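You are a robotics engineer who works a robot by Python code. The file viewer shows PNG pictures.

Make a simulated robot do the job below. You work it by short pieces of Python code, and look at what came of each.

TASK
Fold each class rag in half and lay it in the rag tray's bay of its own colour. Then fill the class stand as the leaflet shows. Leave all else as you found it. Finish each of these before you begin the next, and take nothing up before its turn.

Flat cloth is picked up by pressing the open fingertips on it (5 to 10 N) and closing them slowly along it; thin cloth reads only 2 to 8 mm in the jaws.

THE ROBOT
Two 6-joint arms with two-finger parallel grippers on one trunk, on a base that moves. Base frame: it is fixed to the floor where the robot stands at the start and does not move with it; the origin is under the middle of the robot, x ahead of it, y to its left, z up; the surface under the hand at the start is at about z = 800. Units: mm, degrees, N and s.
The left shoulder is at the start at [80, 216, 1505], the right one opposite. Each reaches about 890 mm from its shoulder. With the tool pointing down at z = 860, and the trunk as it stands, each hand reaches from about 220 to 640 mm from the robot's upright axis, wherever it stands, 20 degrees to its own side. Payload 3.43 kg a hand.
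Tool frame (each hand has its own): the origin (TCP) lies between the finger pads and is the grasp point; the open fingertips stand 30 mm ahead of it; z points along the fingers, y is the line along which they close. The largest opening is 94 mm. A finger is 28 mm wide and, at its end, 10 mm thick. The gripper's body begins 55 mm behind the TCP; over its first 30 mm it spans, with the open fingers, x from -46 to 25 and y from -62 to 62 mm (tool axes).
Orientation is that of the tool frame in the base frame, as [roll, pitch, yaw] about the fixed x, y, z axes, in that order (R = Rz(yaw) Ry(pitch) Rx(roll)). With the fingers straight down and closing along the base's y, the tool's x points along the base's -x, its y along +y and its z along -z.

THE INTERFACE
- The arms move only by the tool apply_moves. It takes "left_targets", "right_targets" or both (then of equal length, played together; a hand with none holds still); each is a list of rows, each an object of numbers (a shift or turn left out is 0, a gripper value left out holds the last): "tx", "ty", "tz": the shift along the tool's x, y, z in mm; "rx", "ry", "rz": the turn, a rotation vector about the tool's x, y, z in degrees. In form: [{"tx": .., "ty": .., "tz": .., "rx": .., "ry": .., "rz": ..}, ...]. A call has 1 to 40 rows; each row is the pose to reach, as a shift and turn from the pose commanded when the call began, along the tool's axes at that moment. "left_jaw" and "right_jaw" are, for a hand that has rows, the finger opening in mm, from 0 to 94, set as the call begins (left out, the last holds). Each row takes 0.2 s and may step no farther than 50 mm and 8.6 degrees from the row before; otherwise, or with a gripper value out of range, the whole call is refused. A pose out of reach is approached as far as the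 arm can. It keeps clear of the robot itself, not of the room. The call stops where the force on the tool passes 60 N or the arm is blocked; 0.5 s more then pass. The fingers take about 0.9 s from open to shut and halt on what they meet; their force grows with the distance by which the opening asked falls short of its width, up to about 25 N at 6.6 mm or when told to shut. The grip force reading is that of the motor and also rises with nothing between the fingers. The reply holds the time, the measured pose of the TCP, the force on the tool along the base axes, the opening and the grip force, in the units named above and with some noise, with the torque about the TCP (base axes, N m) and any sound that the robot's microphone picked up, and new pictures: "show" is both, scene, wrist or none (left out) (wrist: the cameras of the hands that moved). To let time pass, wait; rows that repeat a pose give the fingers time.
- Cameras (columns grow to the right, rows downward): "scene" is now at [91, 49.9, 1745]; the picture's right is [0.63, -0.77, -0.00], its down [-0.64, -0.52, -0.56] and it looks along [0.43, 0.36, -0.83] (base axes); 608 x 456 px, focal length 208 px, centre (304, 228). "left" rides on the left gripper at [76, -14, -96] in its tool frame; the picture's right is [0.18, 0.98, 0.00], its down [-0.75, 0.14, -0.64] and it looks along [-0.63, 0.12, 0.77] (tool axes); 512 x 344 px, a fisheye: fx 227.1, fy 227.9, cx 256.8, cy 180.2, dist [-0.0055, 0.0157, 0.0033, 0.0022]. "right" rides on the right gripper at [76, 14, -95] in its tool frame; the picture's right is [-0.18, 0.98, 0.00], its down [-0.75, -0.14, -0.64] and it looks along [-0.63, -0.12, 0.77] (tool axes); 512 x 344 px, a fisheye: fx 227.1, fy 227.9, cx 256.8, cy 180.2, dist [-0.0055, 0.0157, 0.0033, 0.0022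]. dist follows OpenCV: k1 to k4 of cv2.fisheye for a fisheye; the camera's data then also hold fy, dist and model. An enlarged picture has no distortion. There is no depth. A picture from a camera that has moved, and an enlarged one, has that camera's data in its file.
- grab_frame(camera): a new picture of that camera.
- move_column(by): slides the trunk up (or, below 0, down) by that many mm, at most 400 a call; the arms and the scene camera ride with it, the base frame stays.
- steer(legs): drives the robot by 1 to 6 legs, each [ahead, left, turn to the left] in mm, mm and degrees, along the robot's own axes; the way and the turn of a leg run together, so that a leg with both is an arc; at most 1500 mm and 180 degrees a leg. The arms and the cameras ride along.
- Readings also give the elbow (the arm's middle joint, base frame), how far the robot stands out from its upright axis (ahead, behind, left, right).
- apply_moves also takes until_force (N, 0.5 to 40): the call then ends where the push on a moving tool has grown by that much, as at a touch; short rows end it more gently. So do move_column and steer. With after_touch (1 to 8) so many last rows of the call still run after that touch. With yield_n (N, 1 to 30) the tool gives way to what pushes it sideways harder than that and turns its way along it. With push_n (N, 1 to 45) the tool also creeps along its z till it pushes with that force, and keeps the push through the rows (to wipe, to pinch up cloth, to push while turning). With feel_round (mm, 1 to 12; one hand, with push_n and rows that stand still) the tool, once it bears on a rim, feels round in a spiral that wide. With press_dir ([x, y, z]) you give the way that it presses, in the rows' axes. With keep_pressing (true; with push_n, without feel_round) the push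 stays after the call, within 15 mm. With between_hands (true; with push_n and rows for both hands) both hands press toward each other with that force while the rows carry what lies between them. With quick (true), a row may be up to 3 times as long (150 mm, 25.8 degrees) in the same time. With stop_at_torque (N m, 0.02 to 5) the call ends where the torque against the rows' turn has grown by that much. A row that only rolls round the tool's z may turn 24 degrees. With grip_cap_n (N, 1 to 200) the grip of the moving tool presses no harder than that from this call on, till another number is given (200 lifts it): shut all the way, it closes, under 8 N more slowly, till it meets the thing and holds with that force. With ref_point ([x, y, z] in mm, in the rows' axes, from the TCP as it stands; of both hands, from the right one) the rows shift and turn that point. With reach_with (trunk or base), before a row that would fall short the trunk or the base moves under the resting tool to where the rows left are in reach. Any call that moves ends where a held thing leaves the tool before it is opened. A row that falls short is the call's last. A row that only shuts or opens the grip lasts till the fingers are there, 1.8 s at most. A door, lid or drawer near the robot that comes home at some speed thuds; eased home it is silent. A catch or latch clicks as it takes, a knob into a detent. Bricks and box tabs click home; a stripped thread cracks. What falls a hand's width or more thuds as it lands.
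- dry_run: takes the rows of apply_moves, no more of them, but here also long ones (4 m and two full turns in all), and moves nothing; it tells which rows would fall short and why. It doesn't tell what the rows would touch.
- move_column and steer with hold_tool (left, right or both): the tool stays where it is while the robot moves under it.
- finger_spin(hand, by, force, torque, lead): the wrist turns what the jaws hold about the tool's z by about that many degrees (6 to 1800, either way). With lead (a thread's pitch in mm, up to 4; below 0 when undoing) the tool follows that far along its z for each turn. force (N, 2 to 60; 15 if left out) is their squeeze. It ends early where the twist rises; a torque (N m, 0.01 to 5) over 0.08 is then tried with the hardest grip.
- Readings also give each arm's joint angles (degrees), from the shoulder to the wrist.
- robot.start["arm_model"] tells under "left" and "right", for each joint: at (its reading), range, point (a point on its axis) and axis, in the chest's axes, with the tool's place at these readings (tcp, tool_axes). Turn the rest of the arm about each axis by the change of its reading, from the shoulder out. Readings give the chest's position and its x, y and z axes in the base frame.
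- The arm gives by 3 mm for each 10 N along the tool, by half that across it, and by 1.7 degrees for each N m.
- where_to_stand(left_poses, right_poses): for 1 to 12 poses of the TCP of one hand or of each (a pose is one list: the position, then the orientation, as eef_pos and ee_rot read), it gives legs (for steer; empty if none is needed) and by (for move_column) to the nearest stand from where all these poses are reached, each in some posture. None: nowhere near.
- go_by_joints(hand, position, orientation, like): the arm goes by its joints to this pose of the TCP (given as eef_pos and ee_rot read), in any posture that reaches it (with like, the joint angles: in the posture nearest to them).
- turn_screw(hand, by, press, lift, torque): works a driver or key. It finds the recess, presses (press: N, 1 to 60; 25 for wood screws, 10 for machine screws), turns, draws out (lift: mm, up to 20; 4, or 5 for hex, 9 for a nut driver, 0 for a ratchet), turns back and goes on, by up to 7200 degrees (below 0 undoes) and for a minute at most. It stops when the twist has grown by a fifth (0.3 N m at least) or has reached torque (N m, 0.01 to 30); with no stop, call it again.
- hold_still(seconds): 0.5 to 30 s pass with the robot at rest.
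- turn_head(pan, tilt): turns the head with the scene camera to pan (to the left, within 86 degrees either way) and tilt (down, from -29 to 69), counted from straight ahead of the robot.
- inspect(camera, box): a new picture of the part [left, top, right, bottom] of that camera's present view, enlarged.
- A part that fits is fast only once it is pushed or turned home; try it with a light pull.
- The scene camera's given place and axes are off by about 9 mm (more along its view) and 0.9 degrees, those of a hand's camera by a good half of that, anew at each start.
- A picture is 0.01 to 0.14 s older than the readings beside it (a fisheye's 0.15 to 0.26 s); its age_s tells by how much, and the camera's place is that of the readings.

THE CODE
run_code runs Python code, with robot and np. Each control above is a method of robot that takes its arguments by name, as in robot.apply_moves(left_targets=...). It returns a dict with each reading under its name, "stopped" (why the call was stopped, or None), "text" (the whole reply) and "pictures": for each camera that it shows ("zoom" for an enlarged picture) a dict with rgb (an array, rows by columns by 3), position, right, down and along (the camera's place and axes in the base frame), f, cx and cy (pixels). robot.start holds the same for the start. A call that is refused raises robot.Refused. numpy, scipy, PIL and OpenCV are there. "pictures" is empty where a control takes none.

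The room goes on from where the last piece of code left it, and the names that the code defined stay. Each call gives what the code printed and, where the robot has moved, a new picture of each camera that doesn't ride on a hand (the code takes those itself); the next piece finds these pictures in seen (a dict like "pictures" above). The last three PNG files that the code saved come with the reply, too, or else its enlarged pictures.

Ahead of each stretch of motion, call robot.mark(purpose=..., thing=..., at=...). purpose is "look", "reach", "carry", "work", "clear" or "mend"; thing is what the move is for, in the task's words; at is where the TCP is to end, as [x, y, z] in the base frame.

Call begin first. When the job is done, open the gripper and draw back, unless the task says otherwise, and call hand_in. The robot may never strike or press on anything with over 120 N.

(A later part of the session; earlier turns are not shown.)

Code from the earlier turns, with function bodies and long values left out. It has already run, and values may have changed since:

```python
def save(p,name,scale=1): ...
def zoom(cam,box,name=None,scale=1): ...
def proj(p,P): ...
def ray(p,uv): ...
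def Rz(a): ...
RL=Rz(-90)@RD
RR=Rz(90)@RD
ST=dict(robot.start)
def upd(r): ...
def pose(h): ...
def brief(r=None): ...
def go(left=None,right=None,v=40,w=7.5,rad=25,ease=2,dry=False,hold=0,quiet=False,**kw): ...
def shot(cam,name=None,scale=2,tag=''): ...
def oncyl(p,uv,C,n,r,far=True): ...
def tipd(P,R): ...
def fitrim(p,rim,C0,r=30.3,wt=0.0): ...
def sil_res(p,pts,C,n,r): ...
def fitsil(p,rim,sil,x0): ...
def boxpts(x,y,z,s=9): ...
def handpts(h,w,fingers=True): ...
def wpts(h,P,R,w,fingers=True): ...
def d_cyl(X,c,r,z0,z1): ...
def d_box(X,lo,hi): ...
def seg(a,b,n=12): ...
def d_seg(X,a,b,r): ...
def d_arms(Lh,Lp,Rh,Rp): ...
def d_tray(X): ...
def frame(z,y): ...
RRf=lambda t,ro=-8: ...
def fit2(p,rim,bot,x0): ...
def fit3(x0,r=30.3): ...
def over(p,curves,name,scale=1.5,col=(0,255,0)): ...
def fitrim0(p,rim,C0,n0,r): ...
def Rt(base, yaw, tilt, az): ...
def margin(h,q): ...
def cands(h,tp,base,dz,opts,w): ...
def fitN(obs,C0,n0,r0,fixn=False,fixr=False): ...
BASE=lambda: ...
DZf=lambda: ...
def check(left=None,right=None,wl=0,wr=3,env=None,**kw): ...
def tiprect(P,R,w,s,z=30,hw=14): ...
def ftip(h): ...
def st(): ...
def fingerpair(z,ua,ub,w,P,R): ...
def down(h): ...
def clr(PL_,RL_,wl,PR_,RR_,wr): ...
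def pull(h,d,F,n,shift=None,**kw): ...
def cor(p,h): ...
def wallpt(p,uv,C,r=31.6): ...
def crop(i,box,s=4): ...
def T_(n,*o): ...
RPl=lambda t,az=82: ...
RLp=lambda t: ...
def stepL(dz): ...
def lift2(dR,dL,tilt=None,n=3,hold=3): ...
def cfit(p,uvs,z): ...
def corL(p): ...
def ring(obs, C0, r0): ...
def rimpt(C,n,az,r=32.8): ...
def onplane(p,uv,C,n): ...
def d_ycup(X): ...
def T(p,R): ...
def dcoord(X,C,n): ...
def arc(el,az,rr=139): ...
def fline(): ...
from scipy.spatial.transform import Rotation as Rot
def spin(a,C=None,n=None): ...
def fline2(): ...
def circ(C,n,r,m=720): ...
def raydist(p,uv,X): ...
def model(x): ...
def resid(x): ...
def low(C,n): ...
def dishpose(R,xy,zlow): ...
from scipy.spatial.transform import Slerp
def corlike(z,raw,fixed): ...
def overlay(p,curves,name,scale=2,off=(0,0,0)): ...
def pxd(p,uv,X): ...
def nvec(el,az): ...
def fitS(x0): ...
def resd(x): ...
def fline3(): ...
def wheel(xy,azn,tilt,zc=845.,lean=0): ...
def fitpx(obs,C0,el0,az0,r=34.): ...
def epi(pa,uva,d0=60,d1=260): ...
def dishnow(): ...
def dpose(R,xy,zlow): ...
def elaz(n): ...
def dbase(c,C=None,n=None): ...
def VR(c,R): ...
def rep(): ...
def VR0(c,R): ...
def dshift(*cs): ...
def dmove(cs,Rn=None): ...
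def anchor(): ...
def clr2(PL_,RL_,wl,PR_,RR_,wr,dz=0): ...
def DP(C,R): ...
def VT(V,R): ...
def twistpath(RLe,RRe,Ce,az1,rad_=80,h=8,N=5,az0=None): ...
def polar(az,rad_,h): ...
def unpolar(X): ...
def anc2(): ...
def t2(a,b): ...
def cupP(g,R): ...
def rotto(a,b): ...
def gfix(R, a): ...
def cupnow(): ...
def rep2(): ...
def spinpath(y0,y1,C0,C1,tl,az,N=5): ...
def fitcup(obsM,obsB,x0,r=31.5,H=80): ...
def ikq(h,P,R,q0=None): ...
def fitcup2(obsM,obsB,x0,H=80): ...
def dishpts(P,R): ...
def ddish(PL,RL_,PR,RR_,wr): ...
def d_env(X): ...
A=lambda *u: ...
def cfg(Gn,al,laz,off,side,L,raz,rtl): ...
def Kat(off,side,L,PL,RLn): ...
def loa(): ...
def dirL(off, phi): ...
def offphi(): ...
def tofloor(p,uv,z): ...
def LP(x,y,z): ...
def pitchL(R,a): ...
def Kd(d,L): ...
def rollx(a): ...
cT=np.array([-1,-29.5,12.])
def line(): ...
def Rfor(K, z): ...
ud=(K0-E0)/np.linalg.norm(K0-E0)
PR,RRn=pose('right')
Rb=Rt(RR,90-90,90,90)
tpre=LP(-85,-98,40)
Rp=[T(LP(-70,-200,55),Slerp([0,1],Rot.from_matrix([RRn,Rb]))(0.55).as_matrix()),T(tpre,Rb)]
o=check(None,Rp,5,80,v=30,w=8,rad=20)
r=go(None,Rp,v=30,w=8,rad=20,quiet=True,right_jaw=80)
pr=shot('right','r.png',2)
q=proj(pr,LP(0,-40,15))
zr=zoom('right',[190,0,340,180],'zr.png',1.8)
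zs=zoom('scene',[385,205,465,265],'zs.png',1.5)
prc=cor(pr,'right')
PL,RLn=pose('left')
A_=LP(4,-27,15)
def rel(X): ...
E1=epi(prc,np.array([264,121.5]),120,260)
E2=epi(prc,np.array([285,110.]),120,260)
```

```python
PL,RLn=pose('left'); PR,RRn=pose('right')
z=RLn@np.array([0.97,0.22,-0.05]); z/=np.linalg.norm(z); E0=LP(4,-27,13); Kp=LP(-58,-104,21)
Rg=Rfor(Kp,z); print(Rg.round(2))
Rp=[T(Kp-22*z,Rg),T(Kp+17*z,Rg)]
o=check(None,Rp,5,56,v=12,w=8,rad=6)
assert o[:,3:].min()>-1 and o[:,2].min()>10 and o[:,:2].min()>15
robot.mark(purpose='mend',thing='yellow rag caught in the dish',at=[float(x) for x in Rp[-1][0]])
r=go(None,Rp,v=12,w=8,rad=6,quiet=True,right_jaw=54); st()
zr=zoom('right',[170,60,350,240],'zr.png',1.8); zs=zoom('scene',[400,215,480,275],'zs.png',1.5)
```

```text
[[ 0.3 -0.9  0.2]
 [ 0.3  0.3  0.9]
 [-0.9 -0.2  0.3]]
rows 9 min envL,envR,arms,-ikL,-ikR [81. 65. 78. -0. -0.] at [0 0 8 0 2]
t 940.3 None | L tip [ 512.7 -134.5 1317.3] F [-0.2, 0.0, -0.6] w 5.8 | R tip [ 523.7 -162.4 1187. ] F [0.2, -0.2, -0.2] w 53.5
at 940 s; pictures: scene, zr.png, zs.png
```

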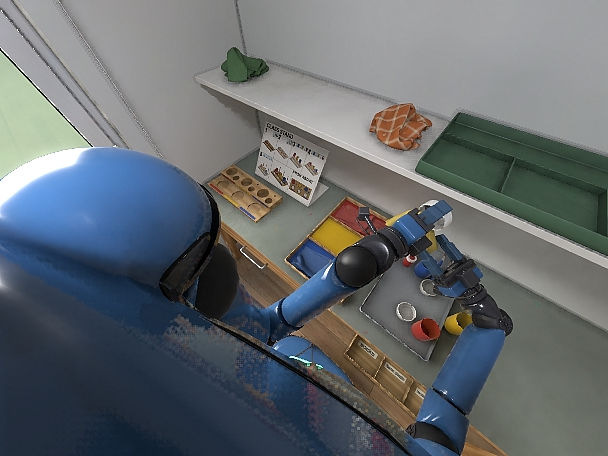

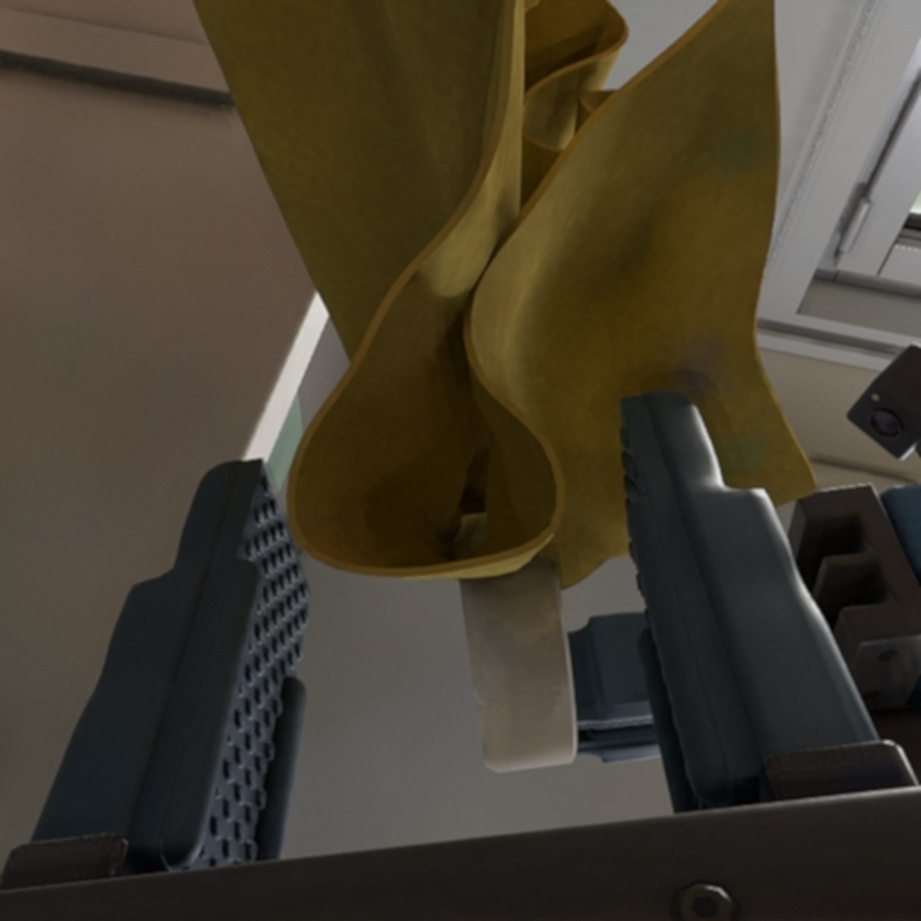

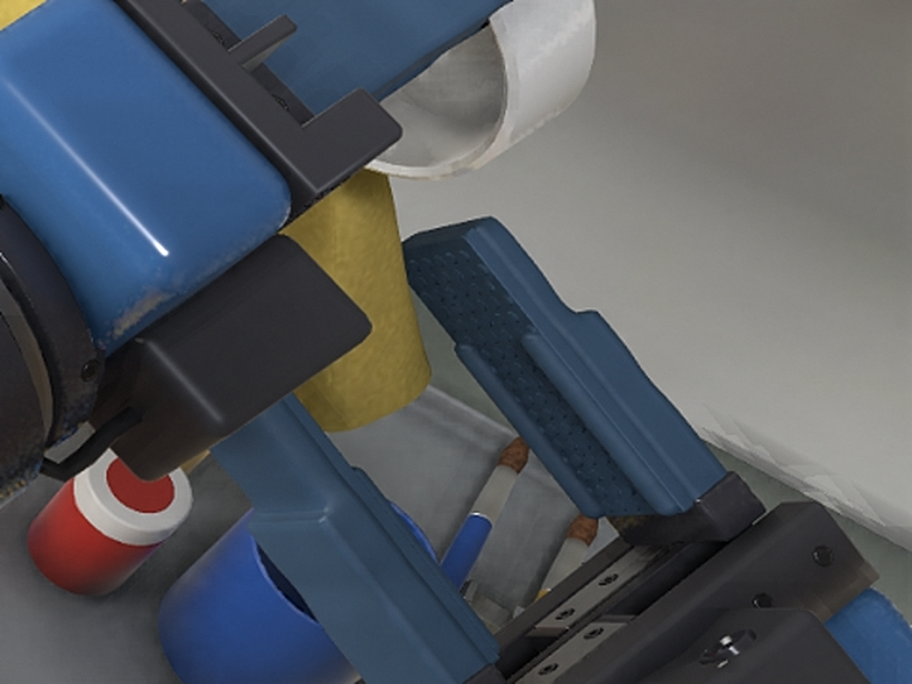

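```python
r=upd(robot.apply_moves(right_targets=[{},{},{}],right_jaw=0,grip_cap_n=200)); r=upd(robot.hold_still(seconds=0.6)); st(); print(r['right_grip_force'])
assert r['right_gripper_width']>1
KT=np.array([0,0,8.]); ET=cT+np.array([4,-27,13.])
PL,RLn=pose('left'); PR,RRn=pose('right'); Es=PL+RLn@ET; print(offphi())
zr=zoom('right',[170,60,350,240],'zr.png',1.8)
Lp=[];Rp=[]
for off,phi,L,a,dz in ((70,30,100,8,-10),(45,36,100,16,-22),(24,48,100,22,-30)):
    E0=Es+[0,0,dz]; Rl=pitchL(RLn,a); Lp.append((E0-Rl@ET,Rl)); K=E0+L*(Rl@dirL(off,phi)); Rr=Rfor(K,RRn[:,2]*[1,1,0.6]); Rp.append((K-Rr@KT,Rr)); print(K.round(),clr(*Lp[-1],5,*Rp[-1],6))
ud=Rl@dirL(24,48)
o=check(Lp+[Lp[-1]],Rp+[(Rp[-1][0]+ud*45,Rr)],5,6,v=18,w=7,rad=10)
```

```text
t 942.4 None | L tip [ 512.7 -134.5 1317.3] F [0.2, -0.9, -1.0] w 5.8 | R tip [ 524.  -162.1 1185.7] F [-0.1, 0.2, 0.8] w 4.5
24.9
(np.float64(101.5), 95, 41)
[ 497. -154. 1158.] {'ik': (0, 0), 'elbow': (140, 103), 'env': (87, 123), 'arms': 67, 'zmin': (1197, 1040)}
[ 469. -140. 1154.] {'ik': (0, 0), 'elbow': (135, 107), 'env': (93, 144), 'arms': 33, 'zmin': (1152, 1046)}
[ 449. -124. 1159.] {'ik': (0, 0), 'elbow': (130, 111), 'env': (97, 158), 'arms': 4, 'zmin': (1119, 1063)}
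rows 13 min envL,envR,arms,-ikL,-ikR [82. 92.  7. -0. -0.] at [ 0  0  9  4 12]
at 942 s; pictures: scene, zr.png
```

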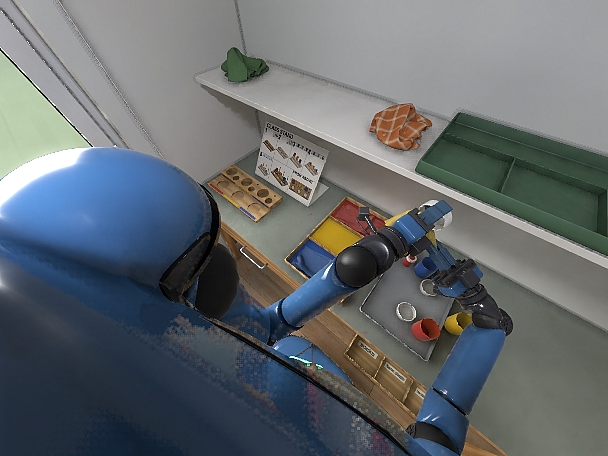

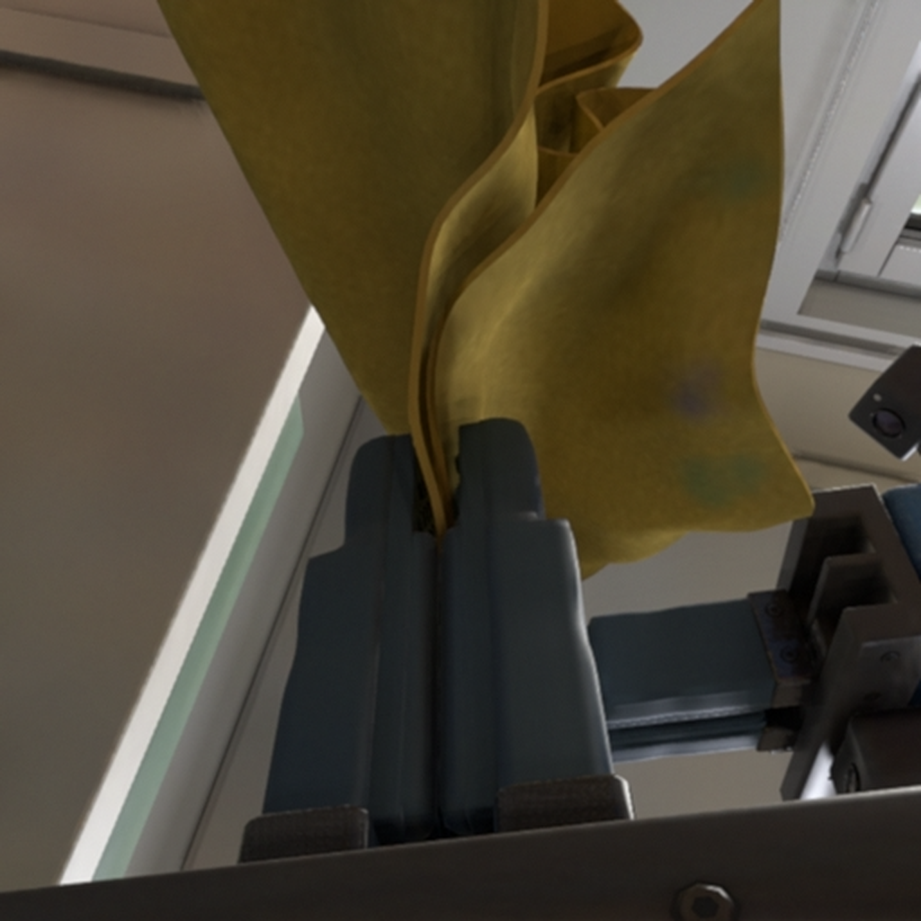

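```python
Lp=[];Rp=[]
for off,phi,L,a,dz in ((70,34,103,6,-8),(48,45,105,12,-16),(39,70,106,17,-22),(44,96,106,20,-26)):
    E0=Es+[0,0,dz]; Rl=pitchL(RLn,a); Lp.append((E0-Rl@ET,Rl)); K=E0+L*(Rl@dirL(off,phi)); Rr=Rfor(K,Rl@np.array([0.97,0.1,0.2])); Rp.append((K-Rr@KT,Rr)); print(K.round(),clr(*Lp[-1],5,*Rp[-1],6))
ud=Rl@dirL(44,96)
o=check(Lp+[Lp[-1]],Rp+[(Rp[-1][0]+ud*50,Rr)],5,6,v=14,w=7,rad=6)
assert o[:,3:].min()>-1 and o[:,2].min()>9 and o[:,:2].min()>15
robot.mark(purpose='mend',thing='yellow rag caught in the dish',at=[float(x) for x in Rp[-1][0]])
r=go(Lp,Rp,v=14,w=7,rad=6,quiet=True); st(); print(offphi())
zl=zoom('left',[120,70,260,210],'zl0.png',1.8)
PR,RRn=pose('right')
r=go(None,[(PR+ud*50,RRn)],v=4,ease=0,until_force=11,quiet=True); st(); print(offphi())
pl=shot('left','l.png',2); zl=zoom('left',[120,70,260,210],'zl.png',1.8)
```

```text
[ 491. -159. 1161.] {'ik': (0, 0), 'elbow': (142, 110), 'env': (85, 125), 'arms': 67, 'zmin': (1206, 1036)}
[ 459. -152. 1163.] {'ik': (0, 0), 'elbow': (138, 114), 'env': (90, 148), 'arms': 34, 'zmin': (1175, 1049)}
[ 440. -157. 1176.] {'ik': (0, 0), 'elbow': (134, 118), 'env': (93, 160), 'arms': 14, 'zmin': (1147, 1063)}
[ 430. -168. 1197.] {'ik': (0, 0), 'elbow': (132, 122), 'env': (95, 161), 'arms': 12, 'zmin': (1131, 1082)}
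rows 19 min envL,envR,arms,-ikL,-ikR [82. 94. 11. -0. -0.] at [ 0  0 14  8 13]
t 946.0 None | L tip [ 494.2 -130.1 1284.9] F [-1.9, -0.5, -0.5] w 5.9 | R tip [ 438.4 -151.5 1206.4] F [-0.3, 2.4, 1.2] w 4.5
(np.float64(104.2), 45, 99)
t 949.6 None | L tip [ 495.  -128.1 1286.8] F [0.5, -0.5, -1.0] w 5.9 | R tip [ 398.9 -171.9 1186.4] F [-0.4, -1.0, 0.8] w 4.7
(np.float64(155.3), 45, 96)
at 950 s; pictures: scene, zl0.png, l.png, zl.png
```

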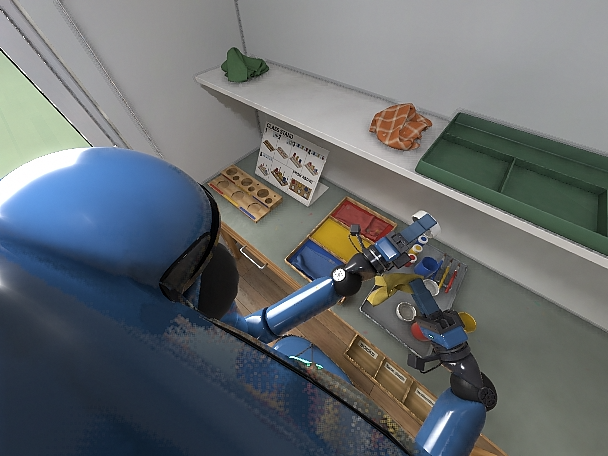

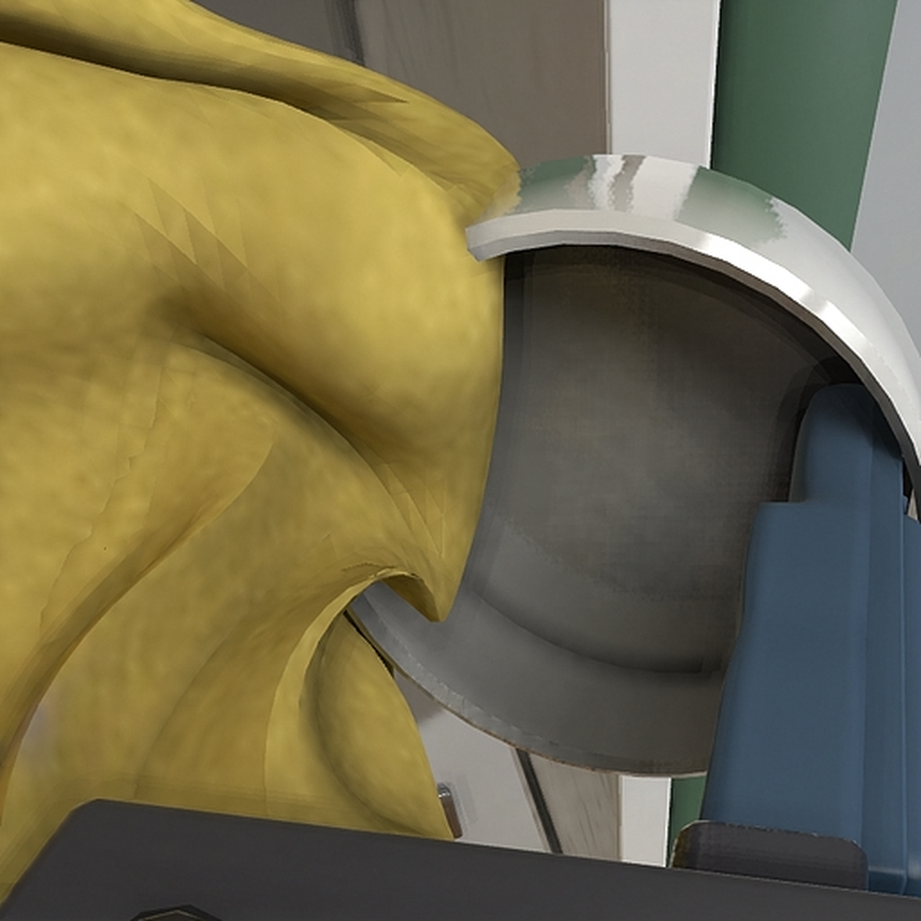

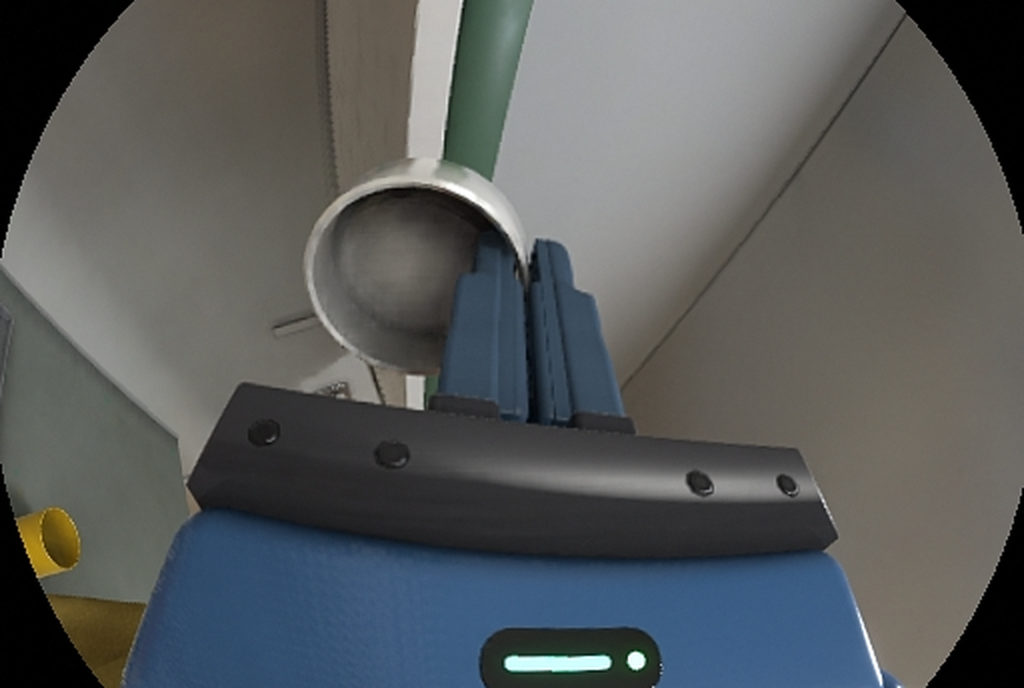

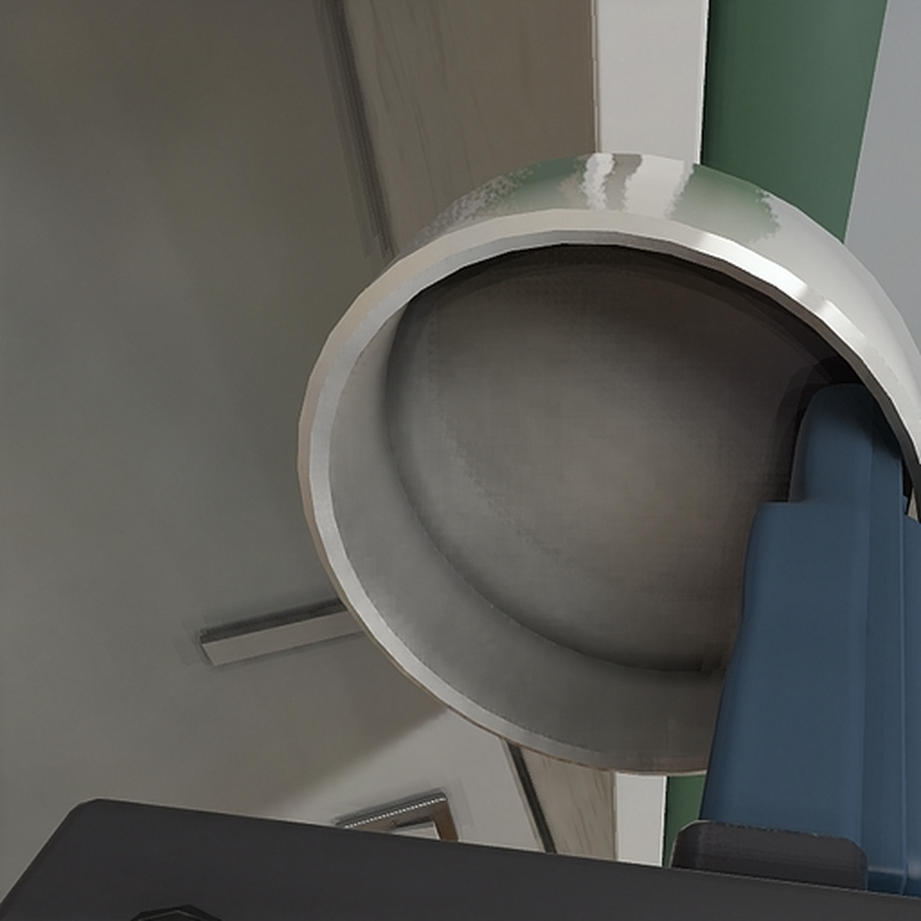

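```python
zs=zoom('scene',[350,245,480,345],'zs.png',1.5); pr=shot('right','r.png',2); pl=shot('left')
zl=zoom('left',[145,70,280,200]); zlc=cor(zl,'left'); save(zl,'zl.png',1.8)
print(ST['left_joint angles'],ST['right_joint angles'],pose('right')[1].round(2))
```

```text
[-28.0, -13.2, 0.0, 131.7, -77.8, -5.5, -24.3] [2.2, -20.9, 0.0, 125.2, 103.7, -63.8, -3.8] [[-0.9 -0.3  0.4]
 [ 0.5 -0.2  0.9]
 [-0.2  0.9  0.3]]
at 953 s; pictures: zs.png, r.png, zl.png
```

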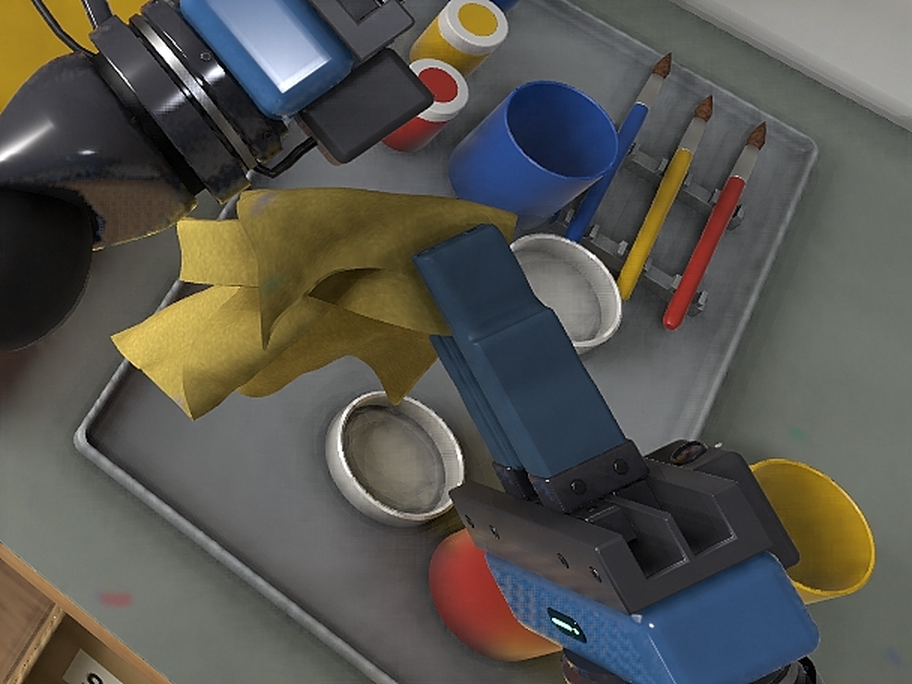

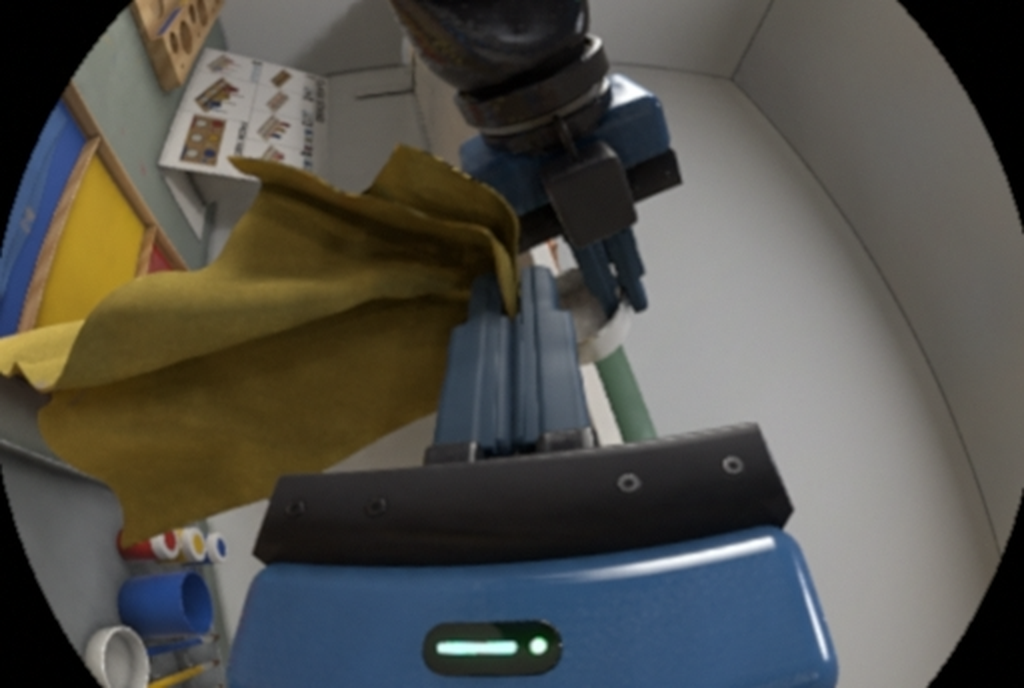

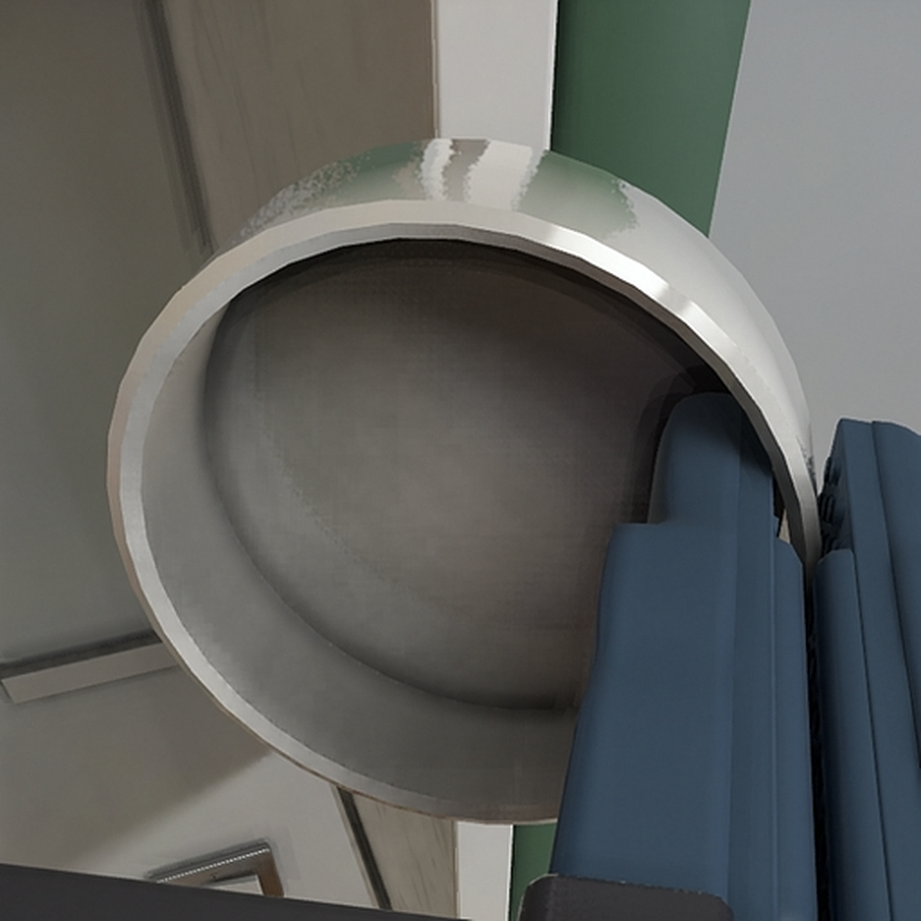

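```python
uv=np.array([(430,200),(560,222),(680,300),(760,400),(805,490),(250,240),(160,325),(122,420),(122,520),(160,625),(250,730),(360,795),(480,820)])/1.8
C,nd=dishnow(); xx,e=fitpx([(zlc,uv)],C,*elaz(nd),33.5); PL,RLn=pose('left'); PR,RRn=pose('right')
print(RLn.T@(xx[:3]-PL),(RLn.T@nvec(xx[3],xx[4])).round(3),e)
D3p=np.array([575,-186.])
Rl1=Rt(RL,-25,0,0); Ctop=np.r_[D3p,805+21+14.]
Rr1=Rt(RR,-55,88,35)@Rz(180); print(Rr1.round(2))
K0=PR+RRn@KT; K1=np.array([405,-345,1205.])
sl=Slerp([0,1],Rot.from_matrix([RLn,Rl1])); sr=Slerp([0,1],Rot.from_matrix([RRn,Rr1]))
Lp=[DP(c,sl(s).as_matrix()) for c,s in (((530,-100,1180),0.25),((560,-120,1040),0.65),((574,-180,900),1),(Ctop,1))]
Rp=[(K0+(K1-K0)*s-sr(s).as_matrix()@KT,sr(s).as_matrix()) for s in (0.4,0.8,1,1)]
for a,b in zip(Lp,Rp): print(ikq('left',*a),ikq('right',*b))
o=check(Lp,Rp,5,5,v=35,w=8,rad=25); print(o[:,0].round())
```

```text
[ -1.1 -29.6  22.5] [ 0.1 -0.  -1. ] 2.7255796216174093
[[ 0.   0.6  0.8]
 [ 0.  -0.8  0.6]
 [ 1.  -0.  -0. ]]
(array([-21.,  -8.,   0., 134.,   0., -39., -98.]), 0.0) (array([ 12., -27.,   0., 132., 101., -58.,  38.]), 0.0)
(array([-22.,  12.,   0., 112.,  -2., -83., -95.]), 0.0) (array([ 27., -28.,   0., 141.,  84., -64.,  95.]), 0.0)
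(array([-26.,  41.,   0.,  45.,   0., -86., -89.]), 0.0) (array([ 34., -23.,   0., 145.,  77., -74., 125.]), 0.0)
(array([-27.,  52.,   0.,  12.,   0., -64., -88.]), 5.3) (array([ 34., -23.,   0., 145.,  77., -74., 125.]), 0.0)
rows 20 min envL,envR,arms,-ikL,-ikR [ 18. 177.  40.  -5.  -0.] at [19 17  0 19  2]
[92. 85. 79. 73. 67. 67. 80. 94. 84. 84. 88. 93. 92. 76. 67. 72. 51. 39. 29. 18.]
at 953 s; pictures: none, as the robot has not moved
```

```python
D3p=np.array([468,-180.])
Rl1=Rt(RL,-25,0,0); Ctop=np.r_[D3p,805+21+20.]
Rr1=Rt(RR,-62,88,28)@Rz(180)
K1=np.array([455,-360,1190.])
sl=Slerp([0,1],Rot.from_matrix([RLn,Rl1])); sr=Slerp([0,1],Rot.from_matrix([RRn,Rr1]))
Lp=[DP(c,sl(s).as_matrix()) for c,s in (((520,-95,1180),0.25),((500,-110,1040),0.65),((470,-174,905),1),(Ctop,1))]
Rp=[(K0+(K1-K0)*s-sr(s).as_matrix()@KT,sr(s).as_matrix()) for s in (0.42,0.8,0.97,1)]
o=check(Lp,Rp,5,5,v=35,w=8,rad=25); print(ikq('right',*Rp[-1]))
assert o[:,3:].min()>-1 and o[:,2].min()>15 and o[:,:2].min()>12
robot.mark(purpose='mend',thing='white dish set back on the parts tray',at=[float(x) for x in Lp[-1][0]-[0,0,18]])
r=go(Lp,Rp,v=35,w=8,rad=25,quiet=True); st()
r=upd(robot.apply_moves(left_targets=[{'tz':3.*i} for i in range(1,11)],until_force=2)); st()
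pl=shot('left','l.png',2); pr=shot('right','r.png',2)
```

```text
rows 20 min envL,envR,arms,-ikL,-ikR [ 24. 136.  40.  -0.  -0.] at [19 19  0 18 15]
(array([ 27., -19.,   0., 140.,  68., -61., 127.]), 0.0)
t 956.3 None | L tip [ 518.5 -148.4  985.8] F [0.4, 0.2, -0.3] w 5.9 | R tip [ 461.8 -318.7 1190.5] F [-0.8, 0.1, -0.4] w 4.8
t 958.6 None | L tip [ 531.6 -152.2  962.3] F [-0.8, 0.6, -0.1] w 5.9 | R tip [ 461.3 -318.2 1190.8] F [0.2, -1.0, 0.4] w 4.8
at 959 s; pictures: scene, l.png, r.png
```

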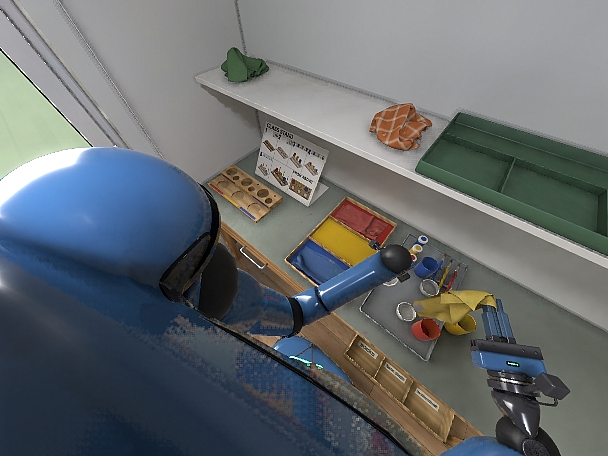

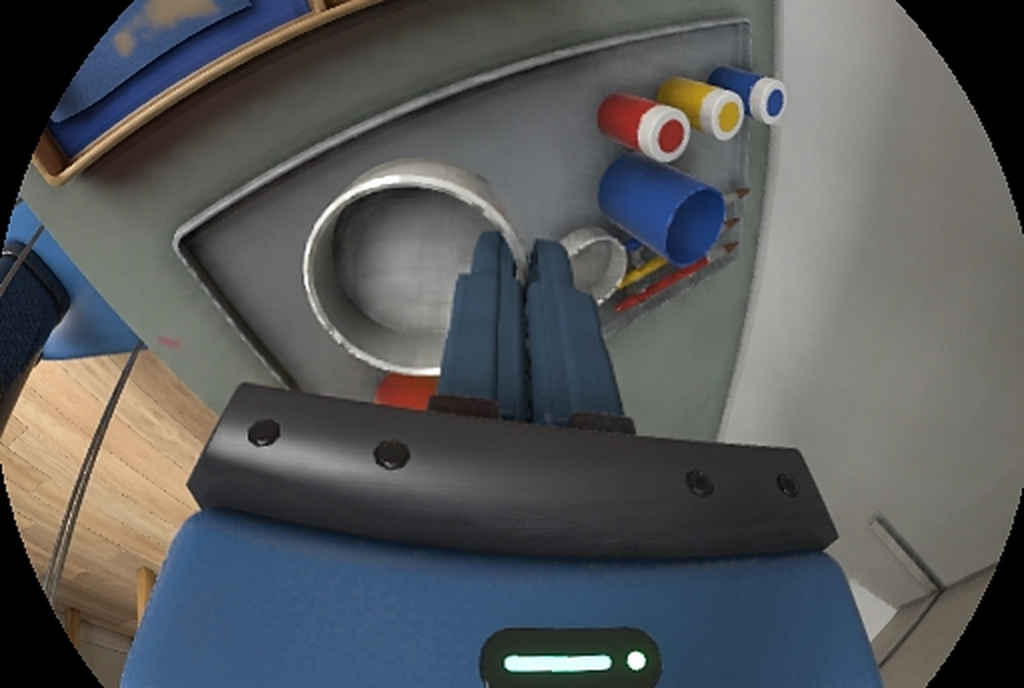

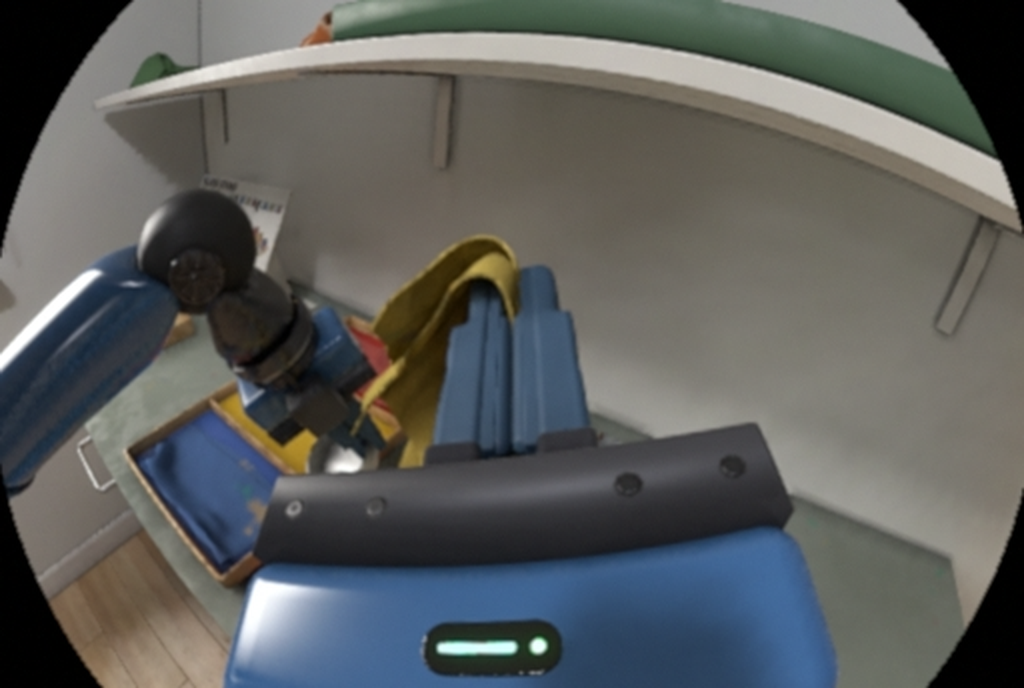

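```python
brief(r); print(pose('left')[1].round(2))
PL,RLn=pose('left')
Lp=[DP((470,-174,900),Rl1),DP(Ctop,Rl1)]
go(Lp,None,v=30,w=8,dry=True)
```

```text
t 958.6 stopped: None chest [  -0.3 -148.9 1421.6]
  left [ 518.8 -147.8  989.1] [153.4  -2.9  65.1] F [-0.8  0.6 -0.1] w 5.9 g 23.6 q [-28.   9. 106.  -4. -89. -89.]
  right [ 435.6 -333.3 1187.5] [ 69.2 -72.2 140.4] F [ 0.2 -1.   0.4] w 4.8 g 25.2 q [ 22. -24. 137.  80. -53.  97.]
  > left joints allow a turn about the tool's z of: [80.0, -260.0]
[[ 0.4  0.8  0.4]
 [ 0.9 -0.4 -0.1]
 [ 0.1  0.5 -0.9]]
dry 8 rows: every row is in reach
at 961 s; pictures: scene
```

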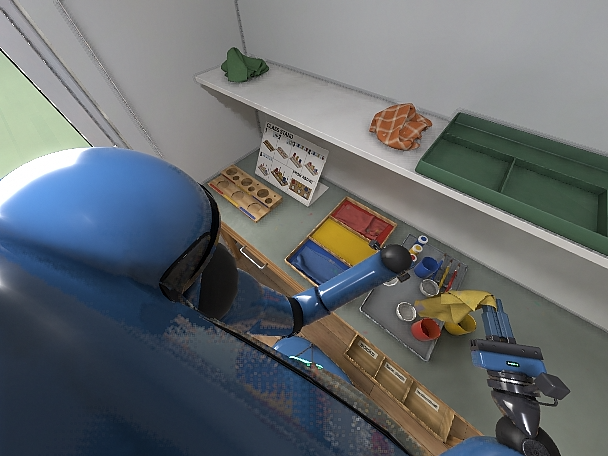

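```python
o=check(Lp,None,5,5,v=30,w=8,rad=15)
assert o[:,3:].min()>-1 and o[:,2].min()>15 and o[:,:2].min()>12
robot.mark(purpose='mend',thing='white dish set back on the parts tray',at=[float(x) for x in Lp[-1][0]-[0,0,18]])
r=go(Lp,None,v=30,w=8,rad=15); 
assert np.linalg.norm(pose('left')[0]-Lp[-1][0])<5
r=upd(robot.apply_moves(left_targets=[{'tz':3.*i} for i in range(1,11)],until_force=2)); st()
pl=shot('left','l.png',2)
```

```text
rows 8 min envL,envR,arms,-ikL,-ikR [ 24. 149.  96.  -0.  -0.] at [7 0 4 1 0]
t 963.3 stopped: None chest [  -0.2 -149.1 1421.6]
  left [ 493.  -189.9  856.3] [180.    0.1  64.7] F [-0.1  0.7  0. ] w 5.9 g 23.9 q [-32.  22.  68.   0. -90. -83.]
  right [ 435.8 -333.5 1187.7] [ 69.3 -72.3 140.7] F [0.5 0.1 0.2] w 4.8 g 24.8 q [ 22. -24. 137.  80. -54.  97.]
  > left joints allow a turn about the tool's z of: [80.0, -250.0]
t 965.3 stopped in row 8 (left hand): the force on the tool changed by as much as was asked; the commanded pose now lies on the row's line, as far along as the tool got | L tip [ 494.3 -191.5  810.1] F [-0.8, 1.7, -0.6] w 5.9 | R tip [ 461.4 -318.  1190.9] F [-0.4, 0.3, 0.0] w 4.8
at 965 s; pictures: scene, l.png
```

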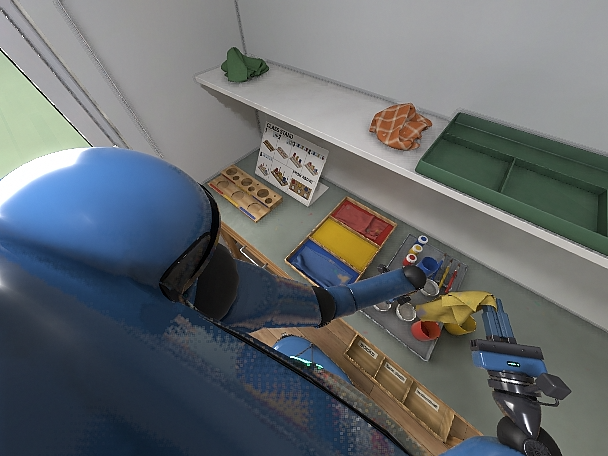

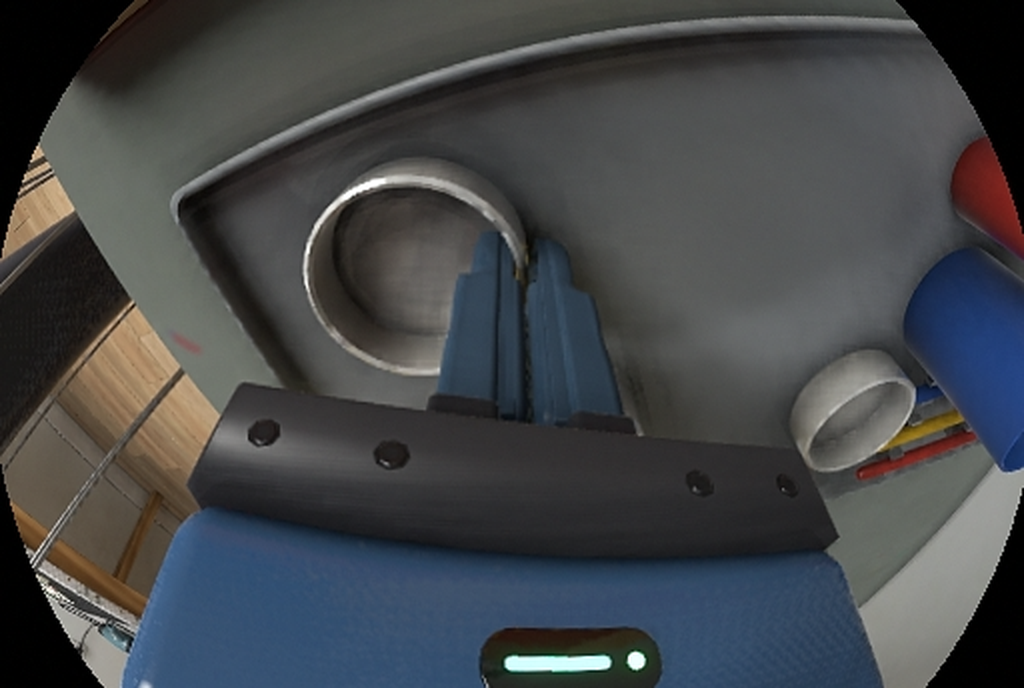

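```python
PL,RLn=pose('left'); D3p=(PL+RLn@cT)[:2]; print(D3p)
r=upd(robot.apply_moves(left_targets=[{}],left_jaw=24)); st()
Rv=Rt(RL,-25,35,-60)
Lp=[(PL+[0,0,45],RLn),T((470,-175,925),Rv)]
o=check(Lp,None,24,5,v=30,w=8,rad=15)
assert o[:,3:].min()>-1 and o[:,2].min()>15
robot.mark(purpose='clear',thing='white dish',at=[float(x) for x in Lp[-1][0]])
r=go(Lp,None,v=30,w=8,rad=15,quiet=True); st()
pl=shot('left','l.png',2); zs=zoom('scene',[400,265,520,355],'zs.png',1.5); pr=shot('right','r.png',2)
```

```text
[ 467.2 -179.8]
t 968.2 None | L tip [ 494.4 -191.6  809.8] F [-0.1, 0.2, -1.4] w 23.8 | R tip [ 461.4 -318.1 1190.9] F [-0.5, 0.2, -0.5] w 4.8
rows 8 min envL,envR,arms,-ikL,-ikR [ 16. 149. 108.  -0.  -0.] at [0 0 2 6 0]
t 970.4 None | L tip [ 469.6 -175.9  926.4] F [-0.2, -0.4, 0.3] w 23.8 | R tip [ 461.3 -318.2 1190.9] F [-0.1, 0.0, -0.1] w 4.8
at 971 s; pictures: scene, l.png, zs.png, r.png
```

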